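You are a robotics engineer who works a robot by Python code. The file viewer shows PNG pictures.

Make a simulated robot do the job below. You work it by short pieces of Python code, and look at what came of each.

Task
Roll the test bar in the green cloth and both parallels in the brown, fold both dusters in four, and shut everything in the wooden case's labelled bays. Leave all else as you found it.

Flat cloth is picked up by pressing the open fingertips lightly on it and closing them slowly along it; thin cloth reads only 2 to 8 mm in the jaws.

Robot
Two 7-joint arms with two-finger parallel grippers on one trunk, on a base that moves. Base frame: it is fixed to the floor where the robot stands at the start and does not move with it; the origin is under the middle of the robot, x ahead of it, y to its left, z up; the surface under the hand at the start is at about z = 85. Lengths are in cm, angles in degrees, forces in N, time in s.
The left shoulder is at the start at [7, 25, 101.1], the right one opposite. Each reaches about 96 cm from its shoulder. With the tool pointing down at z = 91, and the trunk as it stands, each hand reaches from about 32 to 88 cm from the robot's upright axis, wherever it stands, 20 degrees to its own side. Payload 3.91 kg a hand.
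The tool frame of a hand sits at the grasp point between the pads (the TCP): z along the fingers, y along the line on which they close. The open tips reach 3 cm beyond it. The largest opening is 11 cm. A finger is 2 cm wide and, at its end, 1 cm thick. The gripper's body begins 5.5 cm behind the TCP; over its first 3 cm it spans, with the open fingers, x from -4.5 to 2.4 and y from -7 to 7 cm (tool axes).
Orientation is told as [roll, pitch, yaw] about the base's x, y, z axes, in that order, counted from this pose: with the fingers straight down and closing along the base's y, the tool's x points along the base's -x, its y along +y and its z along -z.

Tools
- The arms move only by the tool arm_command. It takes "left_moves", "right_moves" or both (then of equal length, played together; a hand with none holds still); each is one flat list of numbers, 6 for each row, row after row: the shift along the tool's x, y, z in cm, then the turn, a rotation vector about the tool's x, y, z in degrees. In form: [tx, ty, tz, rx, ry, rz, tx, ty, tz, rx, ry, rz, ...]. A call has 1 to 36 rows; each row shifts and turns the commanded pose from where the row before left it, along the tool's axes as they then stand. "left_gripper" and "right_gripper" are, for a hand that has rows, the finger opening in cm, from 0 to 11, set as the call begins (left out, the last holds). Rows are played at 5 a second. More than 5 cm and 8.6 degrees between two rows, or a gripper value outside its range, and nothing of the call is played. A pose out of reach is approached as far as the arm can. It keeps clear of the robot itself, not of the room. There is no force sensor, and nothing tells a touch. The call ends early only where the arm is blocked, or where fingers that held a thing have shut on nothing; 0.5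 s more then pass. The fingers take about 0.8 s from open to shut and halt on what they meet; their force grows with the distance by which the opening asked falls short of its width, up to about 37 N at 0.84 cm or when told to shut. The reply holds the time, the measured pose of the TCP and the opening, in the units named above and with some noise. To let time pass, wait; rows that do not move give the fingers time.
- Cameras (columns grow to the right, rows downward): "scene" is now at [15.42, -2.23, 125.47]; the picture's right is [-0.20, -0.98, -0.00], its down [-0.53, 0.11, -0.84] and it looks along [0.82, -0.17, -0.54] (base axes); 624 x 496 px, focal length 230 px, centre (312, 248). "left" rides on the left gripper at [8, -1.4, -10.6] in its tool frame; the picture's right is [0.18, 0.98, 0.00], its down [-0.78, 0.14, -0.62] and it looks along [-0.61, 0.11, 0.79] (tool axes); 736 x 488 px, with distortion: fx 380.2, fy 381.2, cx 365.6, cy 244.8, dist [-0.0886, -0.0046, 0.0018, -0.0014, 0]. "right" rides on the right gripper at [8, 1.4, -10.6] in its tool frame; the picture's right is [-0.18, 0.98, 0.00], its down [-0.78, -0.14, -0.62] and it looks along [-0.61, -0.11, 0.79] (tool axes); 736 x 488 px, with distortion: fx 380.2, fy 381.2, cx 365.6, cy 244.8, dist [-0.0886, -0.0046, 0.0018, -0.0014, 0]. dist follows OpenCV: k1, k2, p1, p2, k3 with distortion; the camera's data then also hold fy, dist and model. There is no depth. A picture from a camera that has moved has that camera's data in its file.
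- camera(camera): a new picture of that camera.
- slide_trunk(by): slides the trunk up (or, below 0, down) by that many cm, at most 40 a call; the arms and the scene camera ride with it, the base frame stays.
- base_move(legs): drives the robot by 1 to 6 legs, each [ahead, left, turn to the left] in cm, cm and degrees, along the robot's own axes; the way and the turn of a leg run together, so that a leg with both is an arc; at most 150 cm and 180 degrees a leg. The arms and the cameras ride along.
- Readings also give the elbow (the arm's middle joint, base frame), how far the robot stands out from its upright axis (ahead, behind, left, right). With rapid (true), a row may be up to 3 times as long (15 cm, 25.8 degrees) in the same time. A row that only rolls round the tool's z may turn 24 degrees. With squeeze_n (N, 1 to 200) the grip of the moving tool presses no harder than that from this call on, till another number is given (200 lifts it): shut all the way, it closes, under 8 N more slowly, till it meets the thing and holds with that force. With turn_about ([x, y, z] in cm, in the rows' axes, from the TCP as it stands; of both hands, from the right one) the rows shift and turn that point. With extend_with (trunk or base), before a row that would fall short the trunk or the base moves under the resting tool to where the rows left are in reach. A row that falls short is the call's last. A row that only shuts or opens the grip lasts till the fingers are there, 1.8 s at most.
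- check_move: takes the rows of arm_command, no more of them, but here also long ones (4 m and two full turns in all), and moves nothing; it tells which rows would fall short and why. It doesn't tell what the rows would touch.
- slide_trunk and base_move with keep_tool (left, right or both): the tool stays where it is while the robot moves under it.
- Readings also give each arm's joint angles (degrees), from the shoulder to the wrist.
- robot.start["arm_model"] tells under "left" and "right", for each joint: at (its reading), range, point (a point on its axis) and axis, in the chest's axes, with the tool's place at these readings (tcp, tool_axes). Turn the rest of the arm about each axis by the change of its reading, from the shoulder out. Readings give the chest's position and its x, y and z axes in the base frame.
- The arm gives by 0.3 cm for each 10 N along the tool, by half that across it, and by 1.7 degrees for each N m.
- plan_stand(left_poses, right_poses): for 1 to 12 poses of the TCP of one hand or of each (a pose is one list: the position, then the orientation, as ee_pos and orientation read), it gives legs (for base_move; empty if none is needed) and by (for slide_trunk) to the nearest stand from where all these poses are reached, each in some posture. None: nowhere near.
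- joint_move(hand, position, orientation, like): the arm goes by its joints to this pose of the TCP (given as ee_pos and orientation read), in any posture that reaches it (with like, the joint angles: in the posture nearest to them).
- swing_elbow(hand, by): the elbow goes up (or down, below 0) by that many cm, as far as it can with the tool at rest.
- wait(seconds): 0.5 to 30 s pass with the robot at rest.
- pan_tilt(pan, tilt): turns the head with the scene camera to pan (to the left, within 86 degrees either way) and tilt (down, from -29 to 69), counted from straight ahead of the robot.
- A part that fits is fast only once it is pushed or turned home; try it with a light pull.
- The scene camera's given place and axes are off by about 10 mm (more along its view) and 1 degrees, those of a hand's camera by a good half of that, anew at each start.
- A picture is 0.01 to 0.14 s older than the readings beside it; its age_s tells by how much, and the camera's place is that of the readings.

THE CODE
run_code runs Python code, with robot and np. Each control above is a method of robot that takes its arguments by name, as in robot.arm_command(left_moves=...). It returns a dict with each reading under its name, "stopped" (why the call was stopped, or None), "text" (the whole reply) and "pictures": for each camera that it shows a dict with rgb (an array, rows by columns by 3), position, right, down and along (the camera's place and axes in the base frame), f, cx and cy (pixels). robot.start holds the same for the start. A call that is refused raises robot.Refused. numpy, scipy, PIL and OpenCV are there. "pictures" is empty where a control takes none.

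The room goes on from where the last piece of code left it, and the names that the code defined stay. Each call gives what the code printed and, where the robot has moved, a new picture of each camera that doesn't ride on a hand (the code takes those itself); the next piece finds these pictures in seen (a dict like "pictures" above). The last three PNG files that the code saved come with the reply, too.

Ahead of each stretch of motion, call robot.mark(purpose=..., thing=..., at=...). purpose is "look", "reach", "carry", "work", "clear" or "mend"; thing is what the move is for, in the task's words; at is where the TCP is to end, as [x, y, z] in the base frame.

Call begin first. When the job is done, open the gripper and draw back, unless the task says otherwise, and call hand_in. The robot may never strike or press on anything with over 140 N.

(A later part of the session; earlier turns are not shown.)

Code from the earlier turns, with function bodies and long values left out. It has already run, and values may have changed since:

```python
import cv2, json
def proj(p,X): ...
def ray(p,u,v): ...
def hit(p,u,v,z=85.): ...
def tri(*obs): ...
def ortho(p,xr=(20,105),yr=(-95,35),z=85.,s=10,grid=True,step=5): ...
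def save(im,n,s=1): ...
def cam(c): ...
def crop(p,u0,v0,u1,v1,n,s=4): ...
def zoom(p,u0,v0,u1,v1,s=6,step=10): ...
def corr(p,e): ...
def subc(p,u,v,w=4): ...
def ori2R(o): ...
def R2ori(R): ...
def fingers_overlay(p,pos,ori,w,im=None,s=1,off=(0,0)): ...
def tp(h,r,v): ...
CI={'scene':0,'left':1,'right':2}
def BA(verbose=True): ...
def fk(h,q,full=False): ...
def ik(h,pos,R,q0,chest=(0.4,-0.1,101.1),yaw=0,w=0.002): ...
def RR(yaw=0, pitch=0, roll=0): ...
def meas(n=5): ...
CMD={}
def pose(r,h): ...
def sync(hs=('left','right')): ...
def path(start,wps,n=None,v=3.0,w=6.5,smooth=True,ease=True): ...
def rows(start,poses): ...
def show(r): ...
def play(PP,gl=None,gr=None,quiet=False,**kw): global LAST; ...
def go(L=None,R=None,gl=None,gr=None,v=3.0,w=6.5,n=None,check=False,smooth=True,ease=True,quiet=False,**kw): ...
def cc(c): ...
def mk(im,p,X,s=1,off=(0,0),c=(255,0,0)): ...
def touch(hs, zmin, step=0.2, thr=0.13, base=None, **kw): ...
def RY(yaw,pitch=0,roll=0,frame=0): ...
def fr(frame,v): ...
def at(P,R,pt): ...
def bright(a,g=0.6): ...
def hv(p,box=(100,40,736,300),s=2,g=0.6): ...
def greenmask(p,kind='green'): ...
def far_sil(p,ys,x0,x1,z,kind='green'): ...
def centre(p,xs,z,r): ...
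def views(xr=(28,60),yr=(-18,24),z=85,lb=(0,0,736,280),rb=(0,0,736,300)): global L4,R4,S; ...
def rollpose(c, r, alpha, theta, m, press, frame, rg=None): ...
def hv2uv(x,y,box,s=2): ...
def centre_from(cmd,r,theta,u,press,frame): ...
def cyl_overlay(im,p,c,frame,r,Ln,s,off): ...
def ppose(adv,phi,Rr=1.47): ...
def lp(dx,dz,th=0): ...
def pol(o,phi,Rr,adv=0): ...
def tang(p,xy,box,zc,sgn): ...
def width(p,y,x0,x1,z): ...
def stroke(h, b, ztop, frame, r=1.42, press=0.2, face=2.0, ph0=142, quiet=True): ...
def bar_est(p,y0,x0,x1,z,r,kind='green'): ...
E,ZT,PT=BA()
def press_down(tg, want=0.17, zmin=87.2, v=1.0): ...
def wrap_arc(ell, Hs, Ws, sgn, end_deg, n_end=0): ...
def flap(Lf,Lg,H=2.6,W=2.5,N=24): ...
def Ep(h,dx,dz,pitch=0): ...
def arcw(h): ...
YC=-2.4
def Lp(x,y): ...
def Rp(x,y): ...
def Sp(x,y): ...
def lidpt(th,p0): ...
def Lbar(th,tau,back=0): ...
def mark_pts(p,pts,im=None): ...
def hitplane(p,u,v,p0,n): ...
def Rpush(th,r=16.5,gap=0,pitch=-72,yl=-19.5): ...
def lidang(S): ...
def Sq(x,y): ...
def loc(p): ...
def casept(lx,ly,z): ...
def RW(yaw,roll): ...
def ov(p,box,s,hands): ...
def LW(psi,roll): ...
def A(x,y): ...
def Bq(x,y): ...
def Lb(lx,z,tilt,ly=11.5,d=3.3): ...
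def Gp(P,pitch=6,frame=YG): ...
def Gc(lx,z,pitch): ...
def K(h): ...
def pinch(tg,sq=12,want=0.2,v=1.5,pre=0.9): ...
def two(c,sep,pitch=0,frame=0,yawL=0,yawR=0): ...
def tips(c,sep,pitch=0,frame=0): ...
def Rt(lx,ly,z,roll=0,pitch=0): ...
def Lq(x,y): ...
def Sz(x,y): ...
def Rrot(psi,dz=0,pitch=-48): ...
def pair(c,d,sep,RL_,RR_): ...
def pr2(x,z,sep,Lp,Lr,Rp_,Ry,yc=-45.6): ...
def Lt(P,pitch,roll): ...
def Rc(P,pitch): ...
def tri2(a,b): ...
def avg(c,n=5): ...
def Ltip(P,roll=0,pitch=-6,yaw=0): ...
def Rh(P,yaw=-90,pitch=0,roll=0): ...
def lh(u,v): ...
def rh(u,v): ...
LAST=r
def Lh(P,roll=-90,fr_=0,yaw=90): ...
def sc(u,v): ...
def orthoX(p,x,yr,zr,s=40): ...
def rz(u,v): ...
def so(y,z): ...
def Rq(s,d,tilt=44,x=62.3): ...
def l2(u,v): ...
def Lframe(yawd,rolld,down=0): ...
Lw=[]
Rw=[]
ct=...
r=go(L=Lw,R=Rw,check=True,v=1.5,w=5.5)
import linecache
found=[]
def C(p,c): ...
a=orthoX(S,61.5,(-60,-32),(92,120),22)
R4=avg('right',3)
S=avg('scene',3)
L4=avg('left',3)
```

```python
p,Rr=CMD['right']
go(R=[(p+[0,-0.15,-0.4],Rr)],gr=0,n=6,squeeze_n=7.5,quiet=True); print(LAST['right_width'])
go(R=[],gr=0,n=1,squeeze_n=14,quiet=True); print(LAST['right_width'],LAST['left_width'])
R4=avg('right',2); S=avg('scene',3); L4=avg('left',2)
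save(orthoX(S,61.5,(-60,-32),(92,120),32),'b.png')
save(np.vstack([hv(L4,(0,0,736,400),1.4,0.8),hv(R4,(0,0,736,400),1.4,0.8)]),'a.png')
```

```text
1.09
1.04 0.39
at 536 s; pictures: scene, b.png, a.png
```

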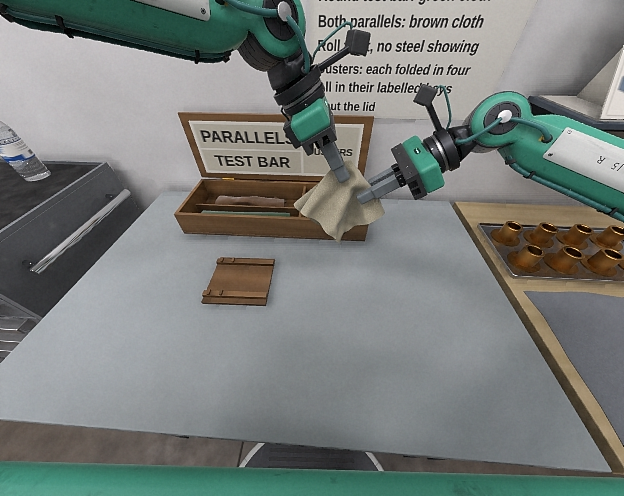

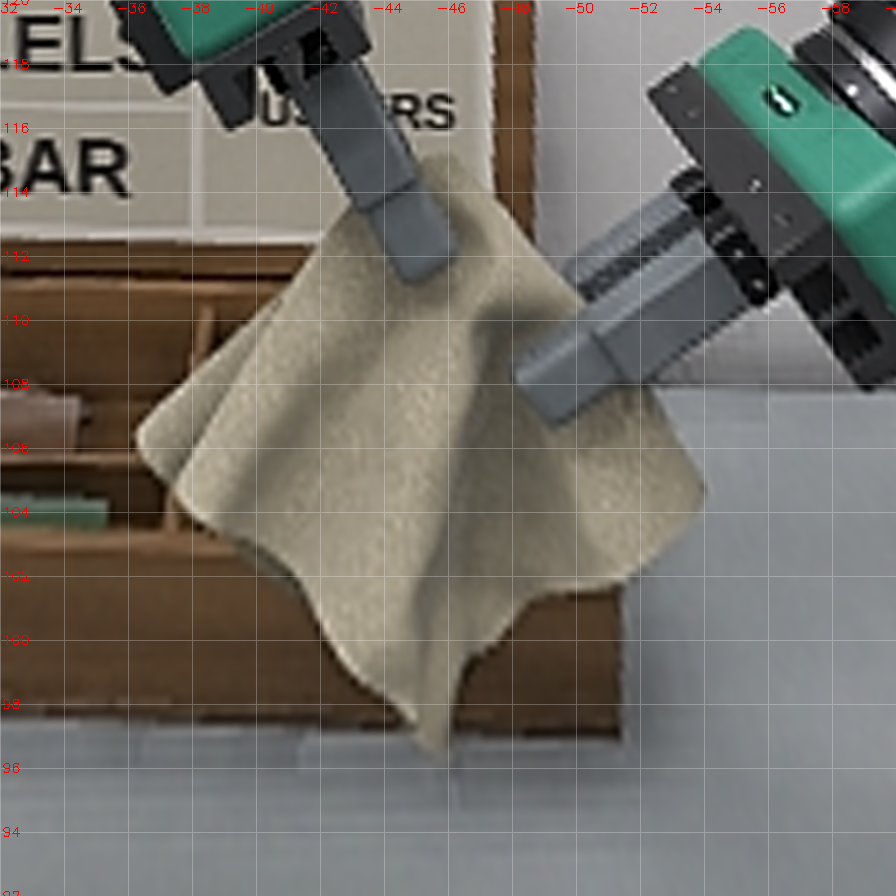

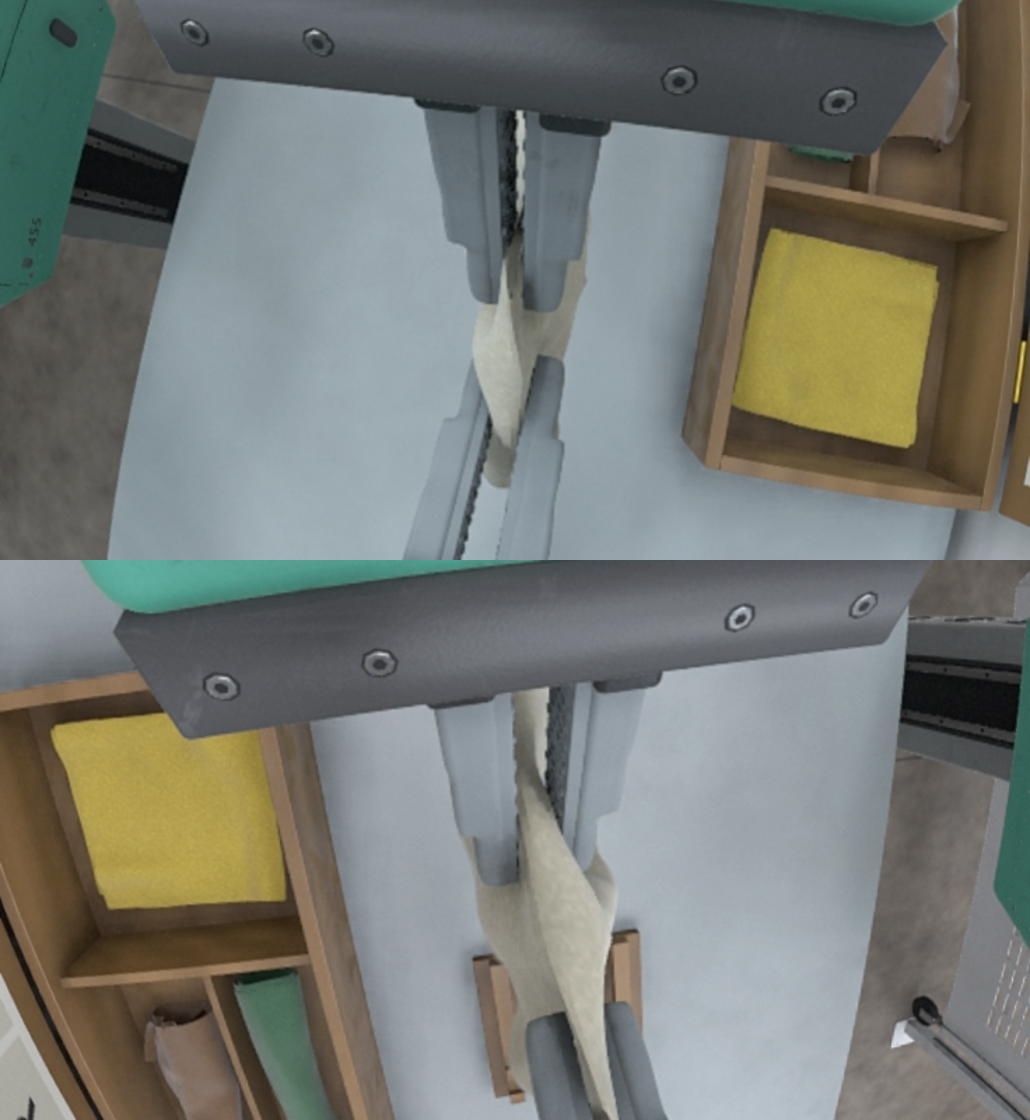

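```python
robot.mark(purpose='carry',thing='cream duster',at=[64,-48,110])
pl,Rl=CMD['left']; pr,Rr=CMD['right']
go(L=[],gl=2.4,n=2,quiet=True)
Lw=[(pl-Rl[:,2]*5.5,Rl),(np.array([65,-27,116.]),RY(90,-6,-18,YC)),(np.array([70,-8,111.]),RY(90,-18,0,YC))]
Rw=[(pr+[0,0,0],RY(-90,0,40)),(np.array([62.6,-49.8,110]),RY(-90,0,15)),(np.array([63,-49,110]),RY(-90,0,0))]
r=go(L=Lw,R=Rw,check=True,v=3,w=5)
if 'every row' in r['text']:
    go(L=Lw,R=Rw,v=3,w=5,quiet=True)
    print(LAST['right_width'],LAST['left_elbow'],LAST['right_elbow'])
    R4=avg('right',2); S=avg('scene',3)
    save(orthoX(S,62.5,(-60,-38),(90,114),40),'b.png')
    save(hv(R4,(0,0,736,400),1.4,0.8),'a.png')
```

```text
17 rows; every row is in reach
1.04 [35.18, 16.0, 128.38] [49.5, -83.79, 125.39]
at 542 s; pictures: scene, b.png, a.png
```

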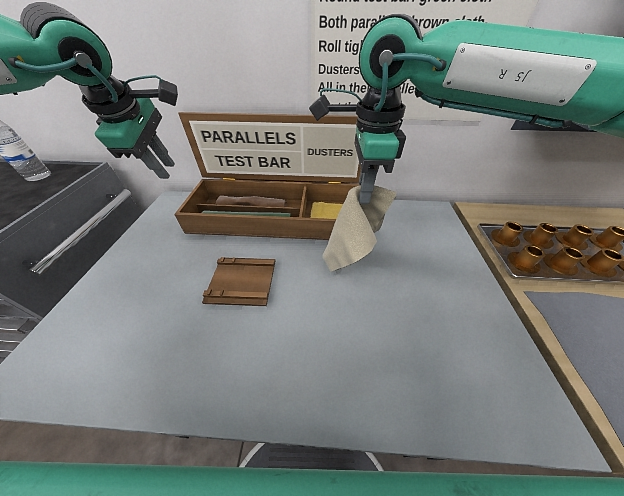

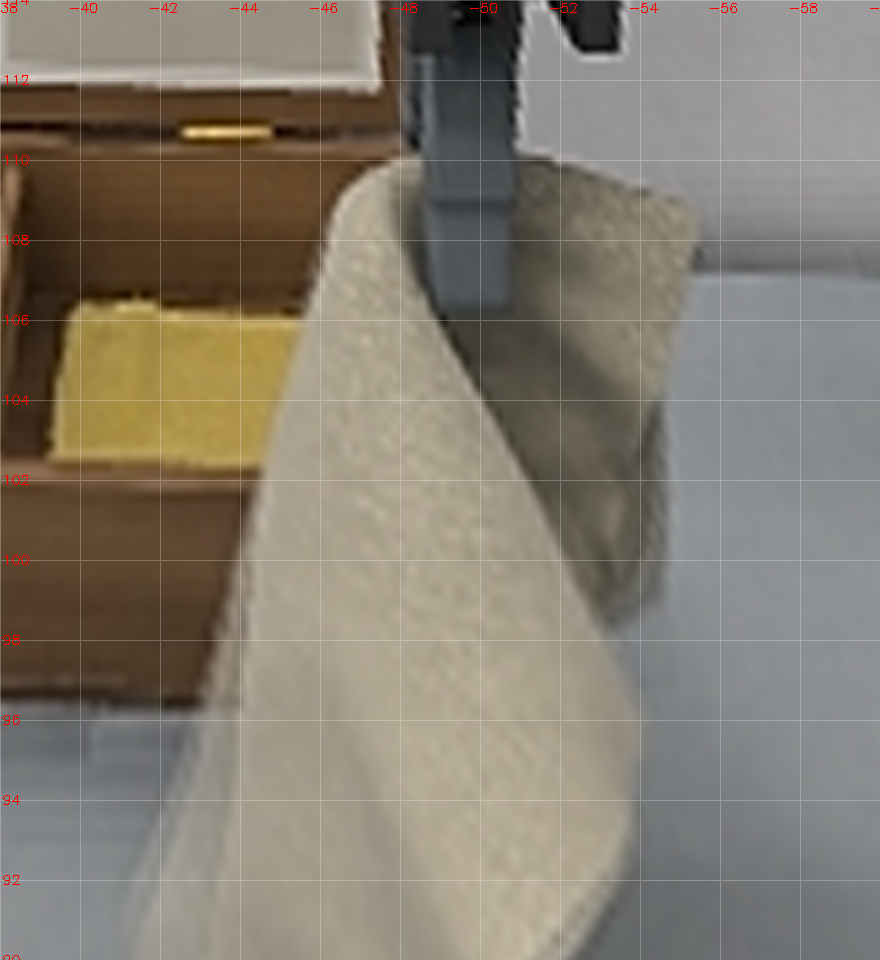

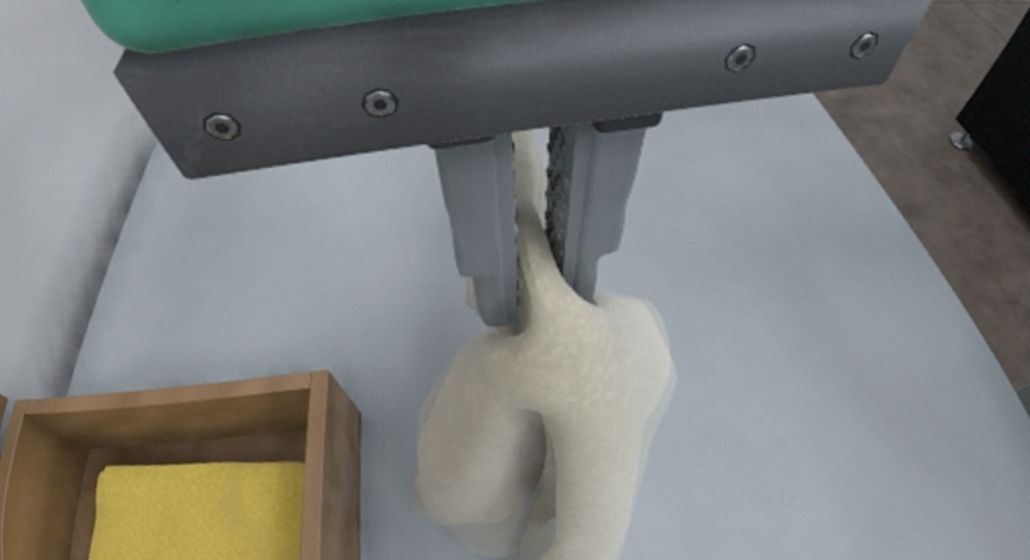

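```python
print(robot.camera(camera='scene')['text'][-80:])
R4=avg('right',2); S=avg('scene',5); L4=avg('left',2)
save(S['rgb'][170:285,305:415],'b.png',9)
save(hv(R4,(200,0,520,320),3.4,0.9),'a.png')
save(L4['rgb'][::-1,::-1],'c.png',1.4)
```

```text
taken
at 545 s; pictures: b.png, a.png, c.png
```

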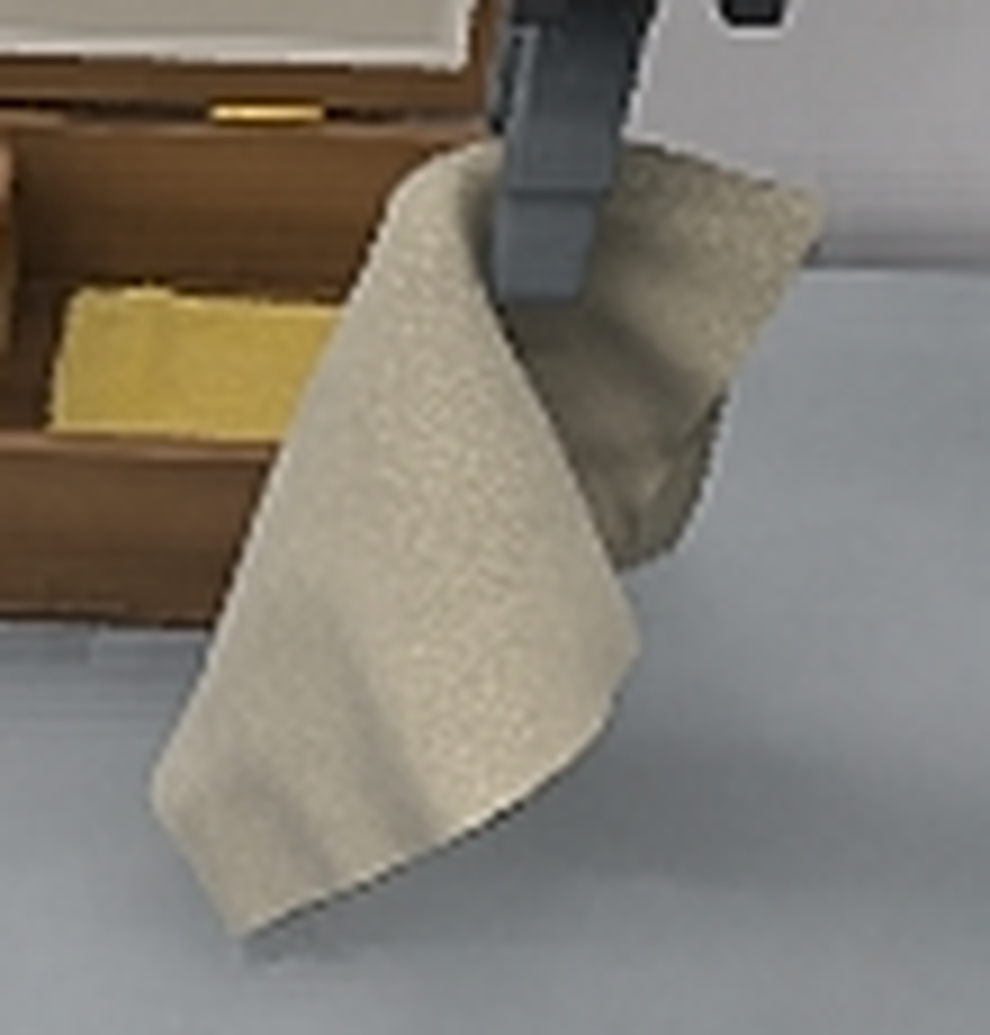

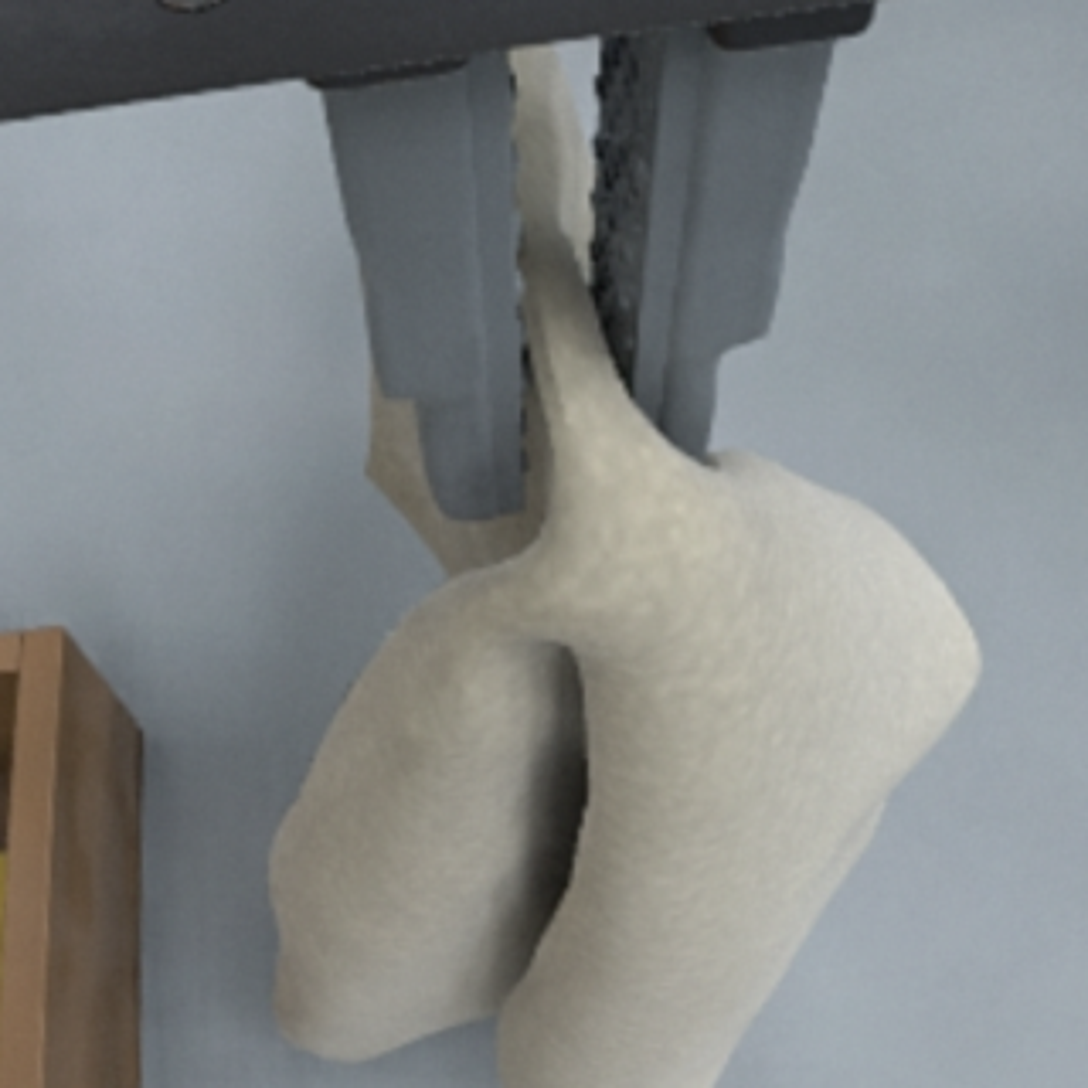

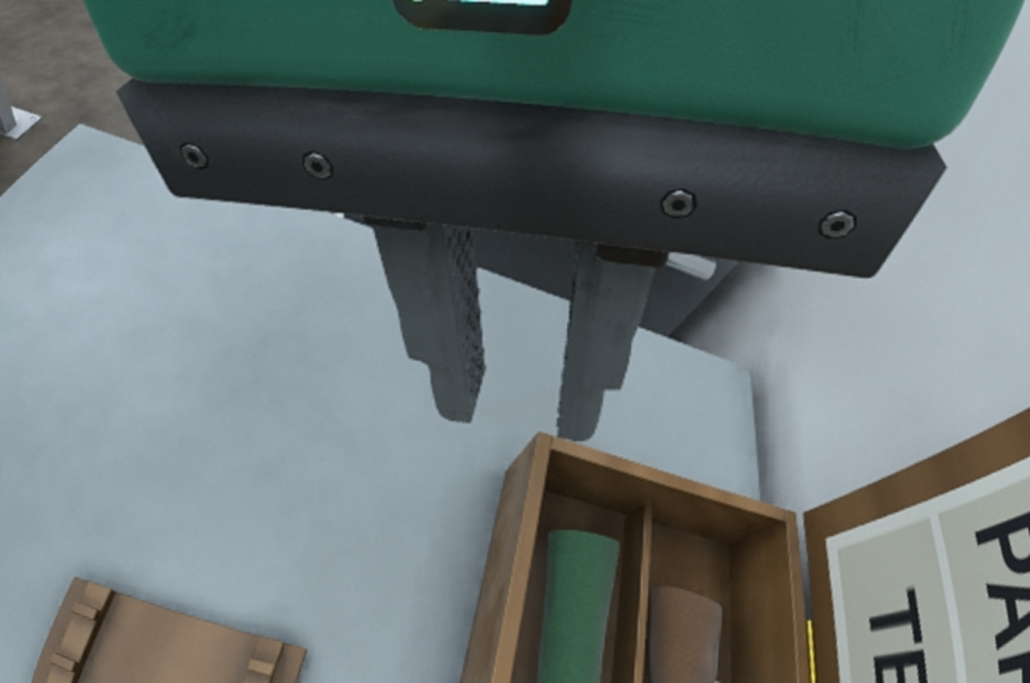

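```python
robot.mark(purpose='mend',thing='cream duster',at=[59,-28,108])
Lw=[(np.array([64,-14,112.]),RY(90,-8,-40)),at([59,-31,108],Lframe(0,0,0),[0,0,3])]
Rw=[(np.array([63,-50,120]),RY(-90,0,0)),(np.array([63,-51,132]),RY(-90,0,4))]
r=go(L=Lw,R=Rw,check=True,v=2.4,w=7)
if 'every row' in r['text']:
    go(L=Lw,R=Rw,gl=6,v=2.4,w=7,quiet=True)
    print(LAST['right_width'],LAST['left_elbow'],LAST['right_elbow'],LAST['left_joint angles'])
    r=robot.wait(seconds=1.0)
    R4=avg('right',1); S=avg('scene',2); L4=avg('left',1)
    save(orthoX(S,60,(-62,-30),(102,134),28),'b.png')
    save(L4['rgb'],'a.png',1.5)
```

```text
16 rows; every row is in reach
1.04 [35.9, 20.0, 110.5] [43.0, -80.89, 137.19] [88.3, 64.4, -92.8, 119.5, 2.3, 35.0, -96.6]
at 550 s; pictures: scene, b.png, a.png
```

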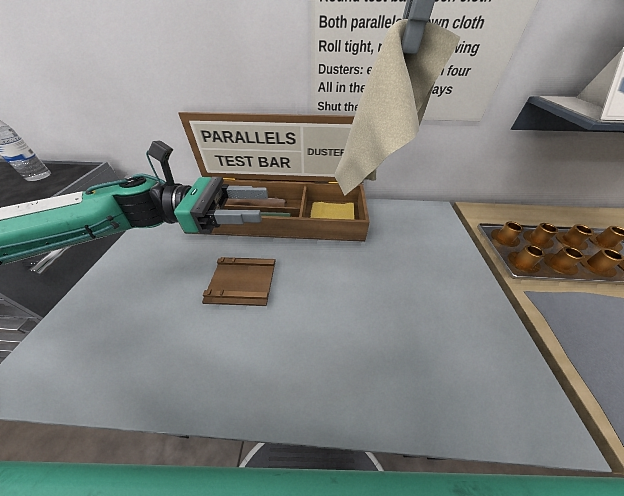

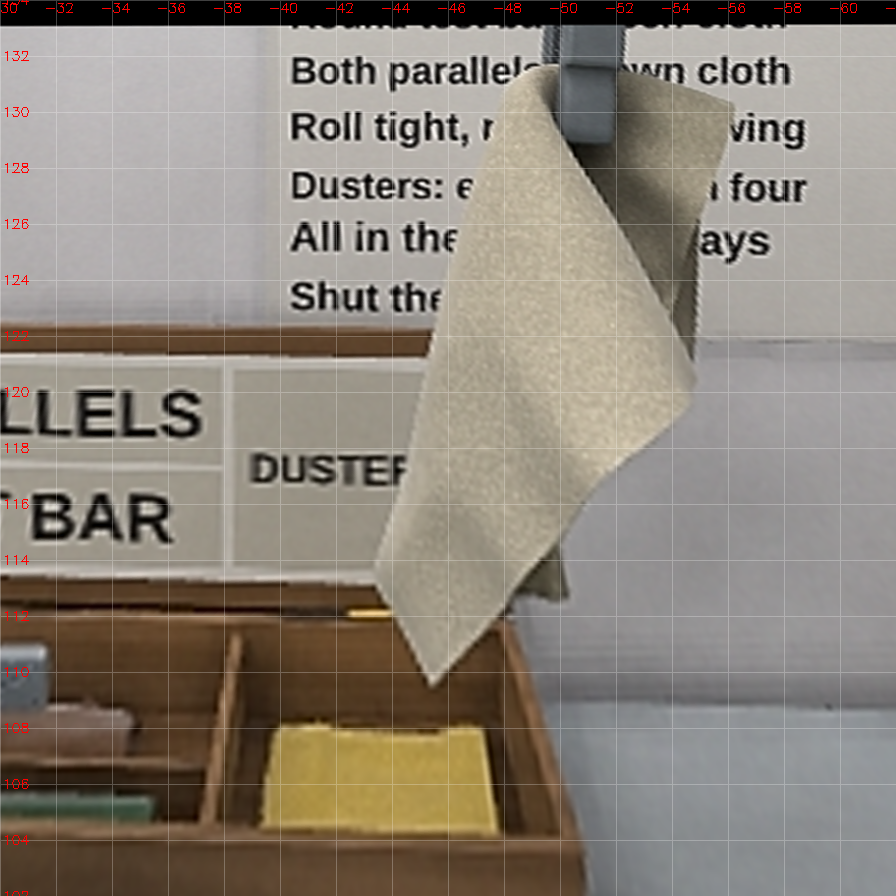

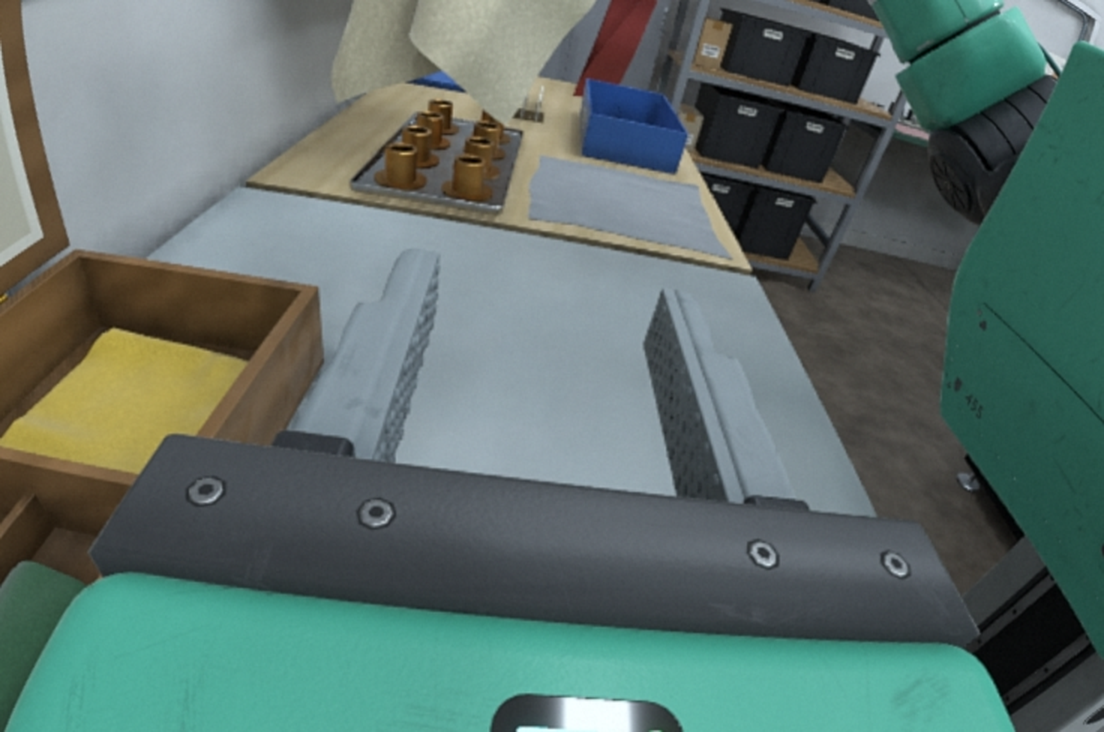

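```python
S=avg('scene',3); L4=avg('left',3)
save(L4['rgb'][0:130,190:420],'a.png',5)
save(orthoX(S,60,(-58,-38),(106,124),50),'b.png')
def so(y,z,x=60): return tuple(proj(S,np.array([x,y,z])))
print('corner',tri((S,*so(-45.35,109.5)),(L4,503/1.5,128/1.5)))
print('lobe',tri((S,*so(-43.35,113.5)),(L4,410/1.5,37/1.5)))
print(robot.camera(camera='scene')['text'])
```

```text
corner (array([ 61.25, -45.52, 108.62]), array([0.06, 0.06]))
lobe (array([ 65.16, -43.8 , 111.52]), array([0.68, 0.68]))
taken
at 550 s; pictures: a.png, b.png
```

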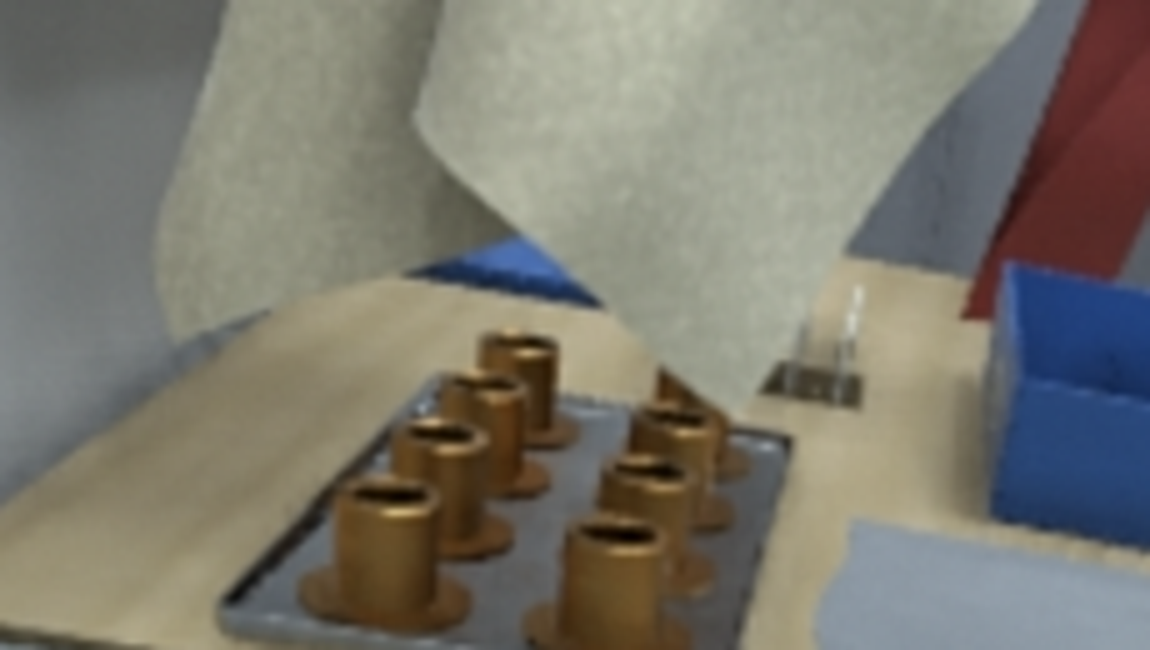

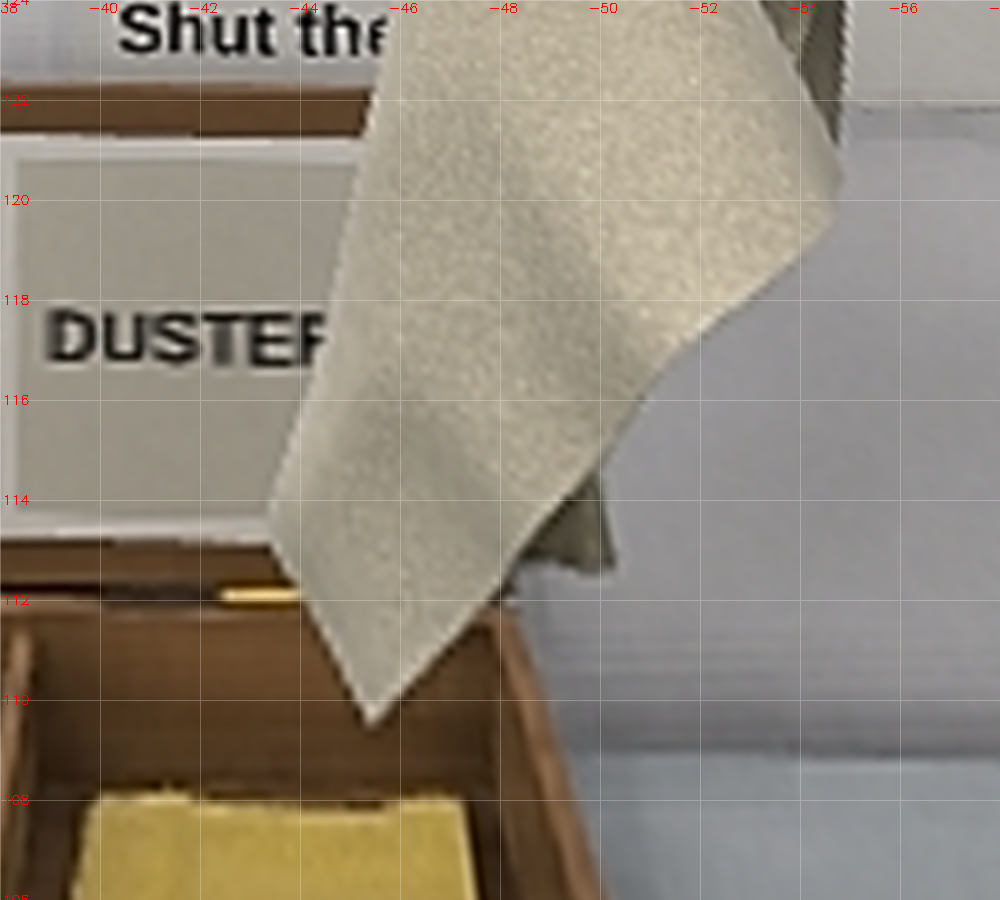

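```python
AP=np.array([61.25,-45.5,119.6]); RA=Lframe(30,0,-33)
TP_=AP+2.2*RA[:,2]+0.7*RA[:,0]
robot.mark(purpose='mend',thing='cream duster',at=list(TP_-3*RA[:,2]))
Lw=[at(TP_-11*RA[:,2]+[-2,2,2],Lframe(18,0,-18),[0,0,3]),at(TP_-4.5*RA[:,2],RA,[0,0,3])]
Rw=[(np.array([63,-51,143]),RY(-90,0,4))]
q=np.array(LAST['left_joint angles'])
for w_ in Lw+[at(TP_,RA,[0,0,3])]:
    q,e,pts=ik('left',*w_,q,chest=LAST['chest position']); print(np.round(q),round(e,2),np.round(pts[3]),np.round(pts[5]))
r=go(L=Lw,R=Rw,check=True,v=2.2,w=6.5)
```

```text
[ 84.  45. -82. 100.  16.  54. -98.] 0.0 [ 46.  12. 108.] [ 70. -17. 111.]
[  77.   30.  -78.   92.   23.   61. -102.] 0.0 [ 52.   3. 103.] [ 72. -28. 107.]
[  78.   27.  -77.   95.   25.   56. -103.] 0.0 [ 53.   2. 104.] [ 70. -31. 109.]
11 rows; every row is in reach
at 550 s; pictures: scene
```

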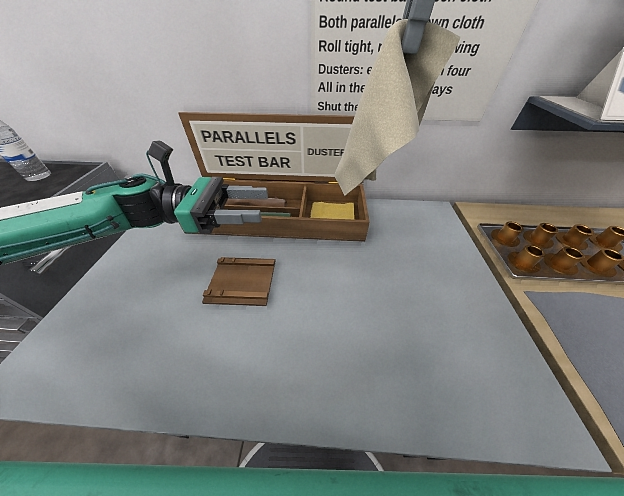

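```python
go(L=Lw[:1],R=[(np.array([63,-51,140]),RY(-90,0,4))],v=2.2,w=6.5,quiet=True); print(LAST['left_elbow'],LAST['right_elbow'])
if LAST['left_elbow'][2]>103:
    go(L=Lw[1:],R=Rw,v=2.0,w=6,quiet=True); print(LAST['left_elbow'],LAST['right_elbow'],LAST['right_width'])
    S=avg('scene',3); L4=avg('left',3)
    save(orthoX(S,61,(-58,-32),(108,132),36),'b.png')
    im=L4['rgb'].copy(); u,v=proj(L4,AP); cv2.circle(im,(int(u),int(v)),3,(255,0,0),-1); save(im[:380],'a.png',1.5)
```

```text
[46.21, 12.0, 108.8] [40.32, -76.58, 141.61]
[51.6, 3.5, 104.28] [38.92, -74.3, 143.29] 1.04
at 555 s; pictures: scene, b.png, a.png
```

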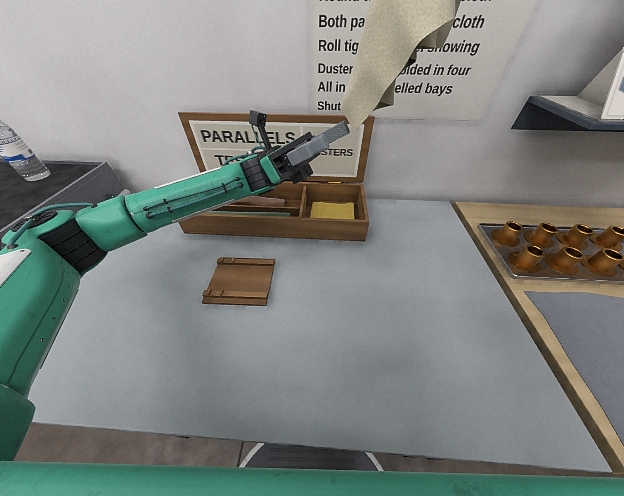

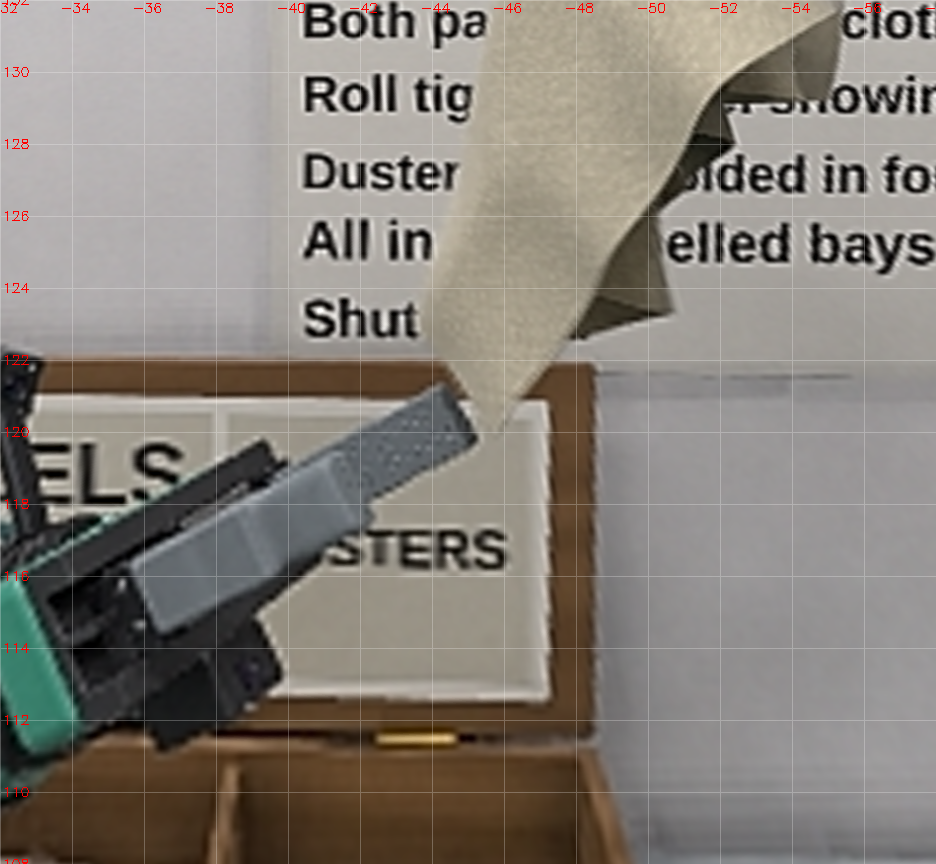

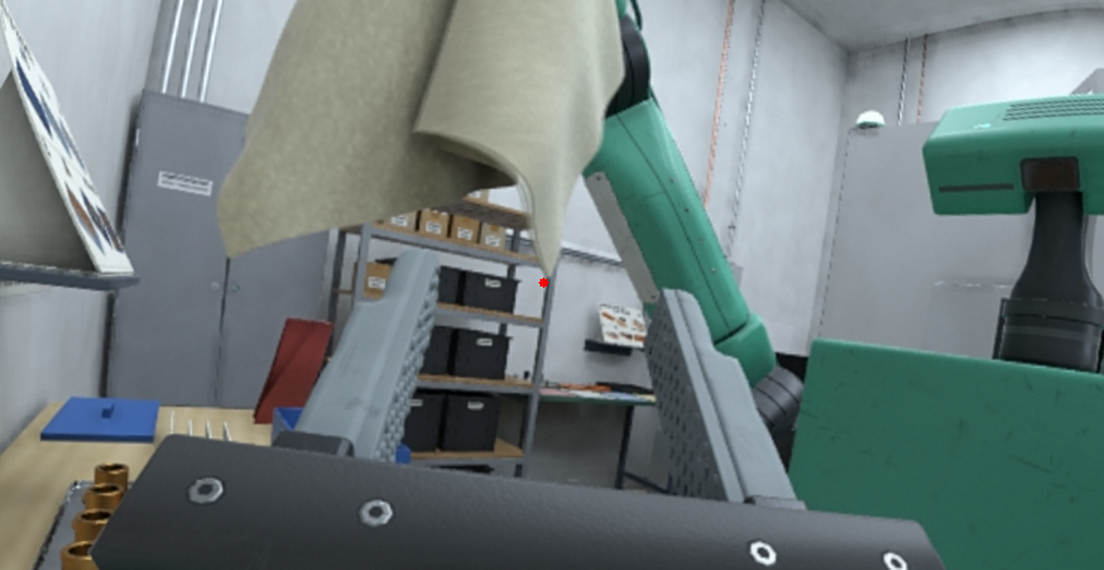

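```python
go(L=[at(TP_+[0,-0.1,0.2],RA,[0,0,3])],gl=4.0,v=1.3,quiet=True)
go(L=[],gl=0,n=4,squeeze_n=14,quiet=True); print(LAST['left_width'],LAST['left_elbow'])
S=avg('scene',2); L4=avg('left',2)
save(orthoX(S,61,(-58,-32),(108,132),30),'b.png'); save(L4['rgb'][:380],'a.png',1.5)
```

```text
0.2 [52.6, 1.81, 104.82]
at 561 s; pictures: scene, b.png, a.png
```

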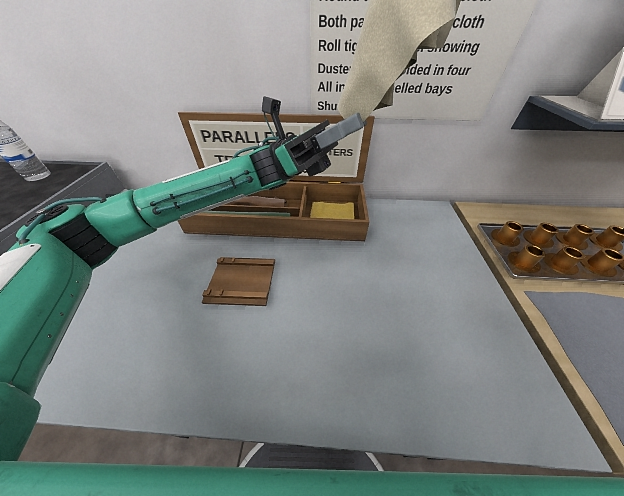

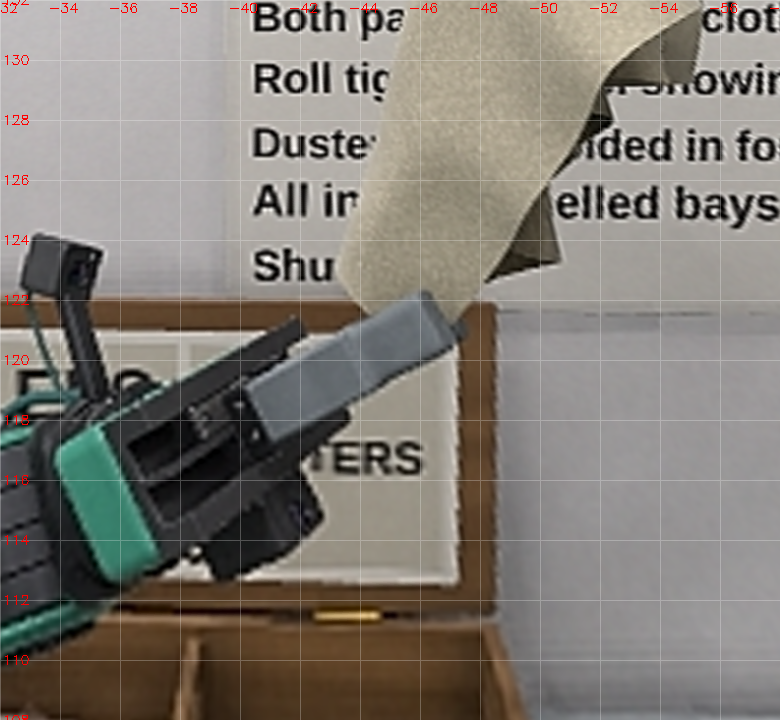

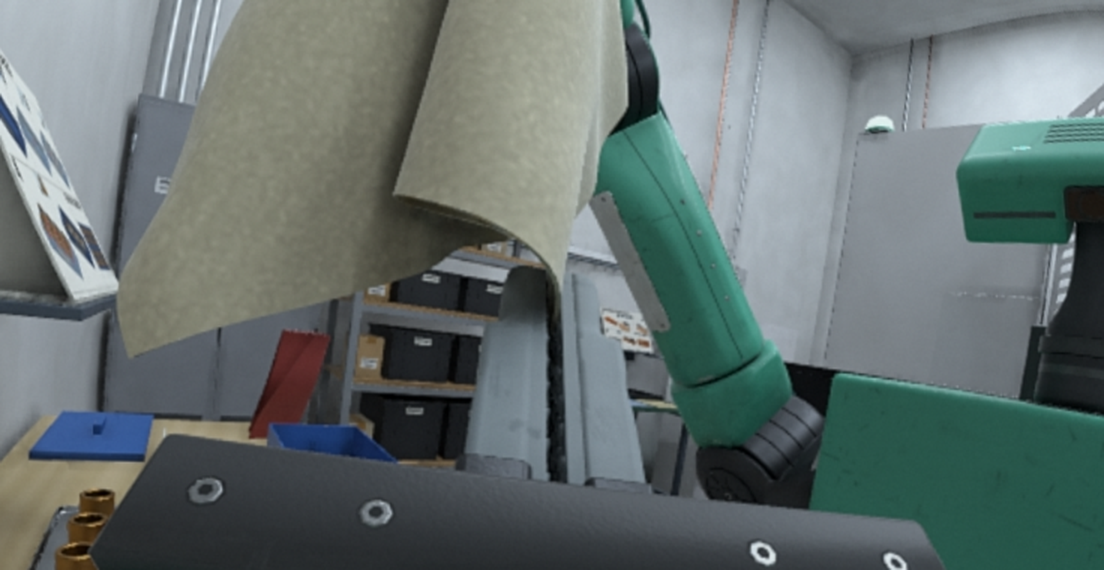

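```python
robot.mark(purpose='mend',thing='cream duster',at=[60,-40.5,132])
Lw=[at([60.5,-45,124],Lframe(20,0,2),[0,0,3]),at([60,-42.5,127],Lframe(8,0,42),[0,0,3]),at([60,-41,129],Lframe(0,0,80),[0,0,3])]
Rw=[(np.array([63,-59.5,137.5]),RY(-90,0,22)),(np.array([62.5,-62.5,126]),RY(-90,0,42)),(np.array([62,-56,115]),RY(-90,0,55))]
r=go(L=Lw,R=Rw,check=True,v=2.6,w=6.5)
if 'every row' in r['text']:
    go(L=Lw,R=Rw,v=2.6,w=6.5,quiet=True); print(LAST['left_elbow'],LAST['right_elbow'],LAST['right_width'],LAST['left_width'])
    go(R=[],gr=6,n=2,quiet=True)
    go(R=[(np.array([62,-63,112]),RY(-90,0,62))],v=2,quiet=True); print(LAST['right_elbow'],LAST['left_width'])
    S=avg('scene',2); R4=avg('right',1)
    save(orthoX(S,60,(-68,-28),(84,134),20),'b.png'); save(R4['rgb'],'a.png',1.5)
```

```text
22 rows; every row is in reach
[37.21, -8.11, 145.0] [36.4, -98.5, 122.11] 1.04 0.2
[32.09, -101.81, 117.52] 0.2
at 569 s; pictures: scene, b.png, a.png
```

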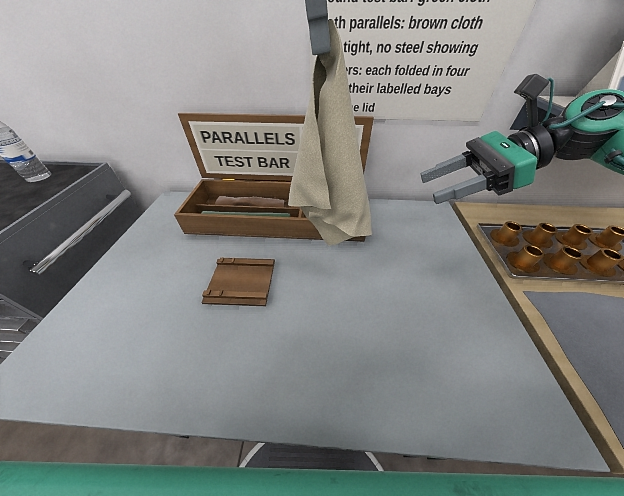

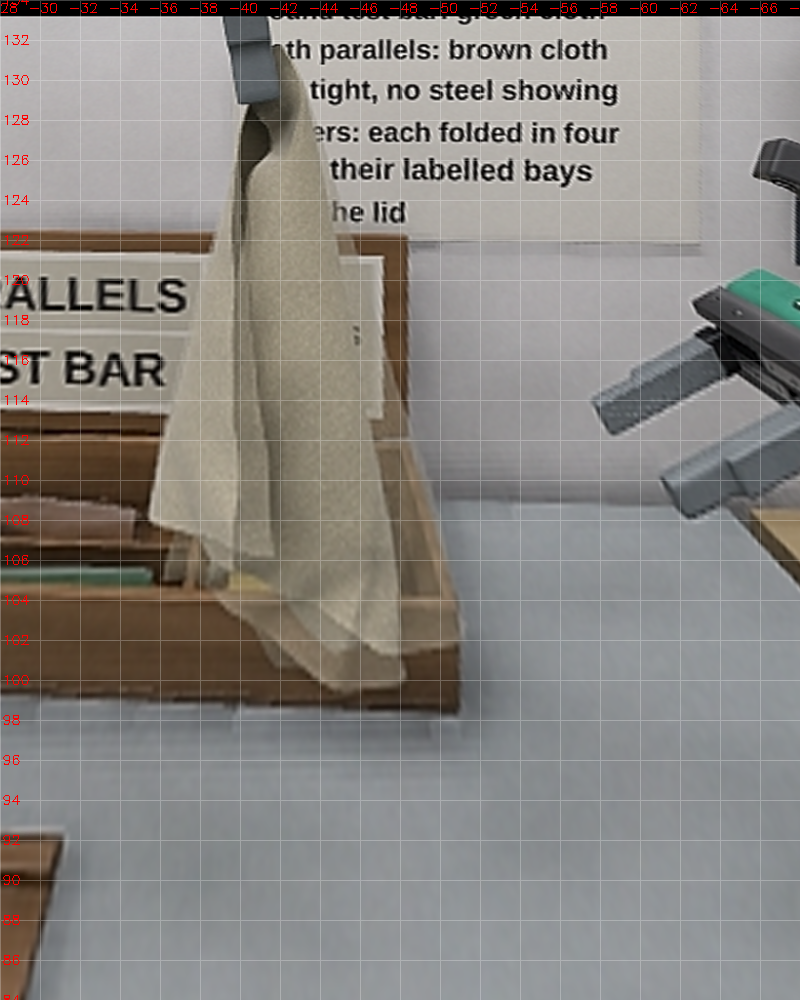

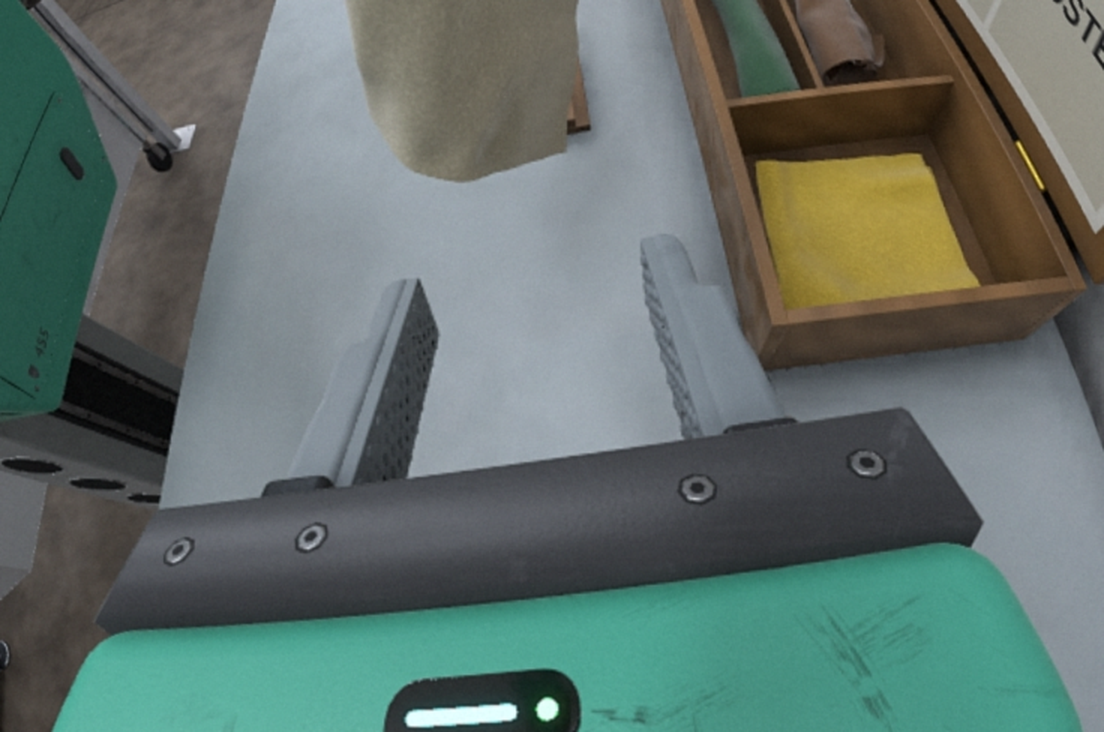

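```python
robot.wait(seconds=2.5)
S1_=cc('scene'); S=cc('scene'); R4=cc('right'); L4=cc('left')
print(np.abs(S1_['rgb'].astype(int)-S['rgb'])[100:270,280:380].mean())
S=avg('scene',3); R4=avg('right',2); L4=avg('left',2)
save(orthoX(S,60,(-56,-28),(88,134),24),'b.png'); save(R4['rgb'][:300],'a.png',1.5); save(L4['rgb'][:400],'c.png',1.5)
```

```text
1.6795882352941176
at 575 s; pictures: scene, b.png, a.png, c.png
```

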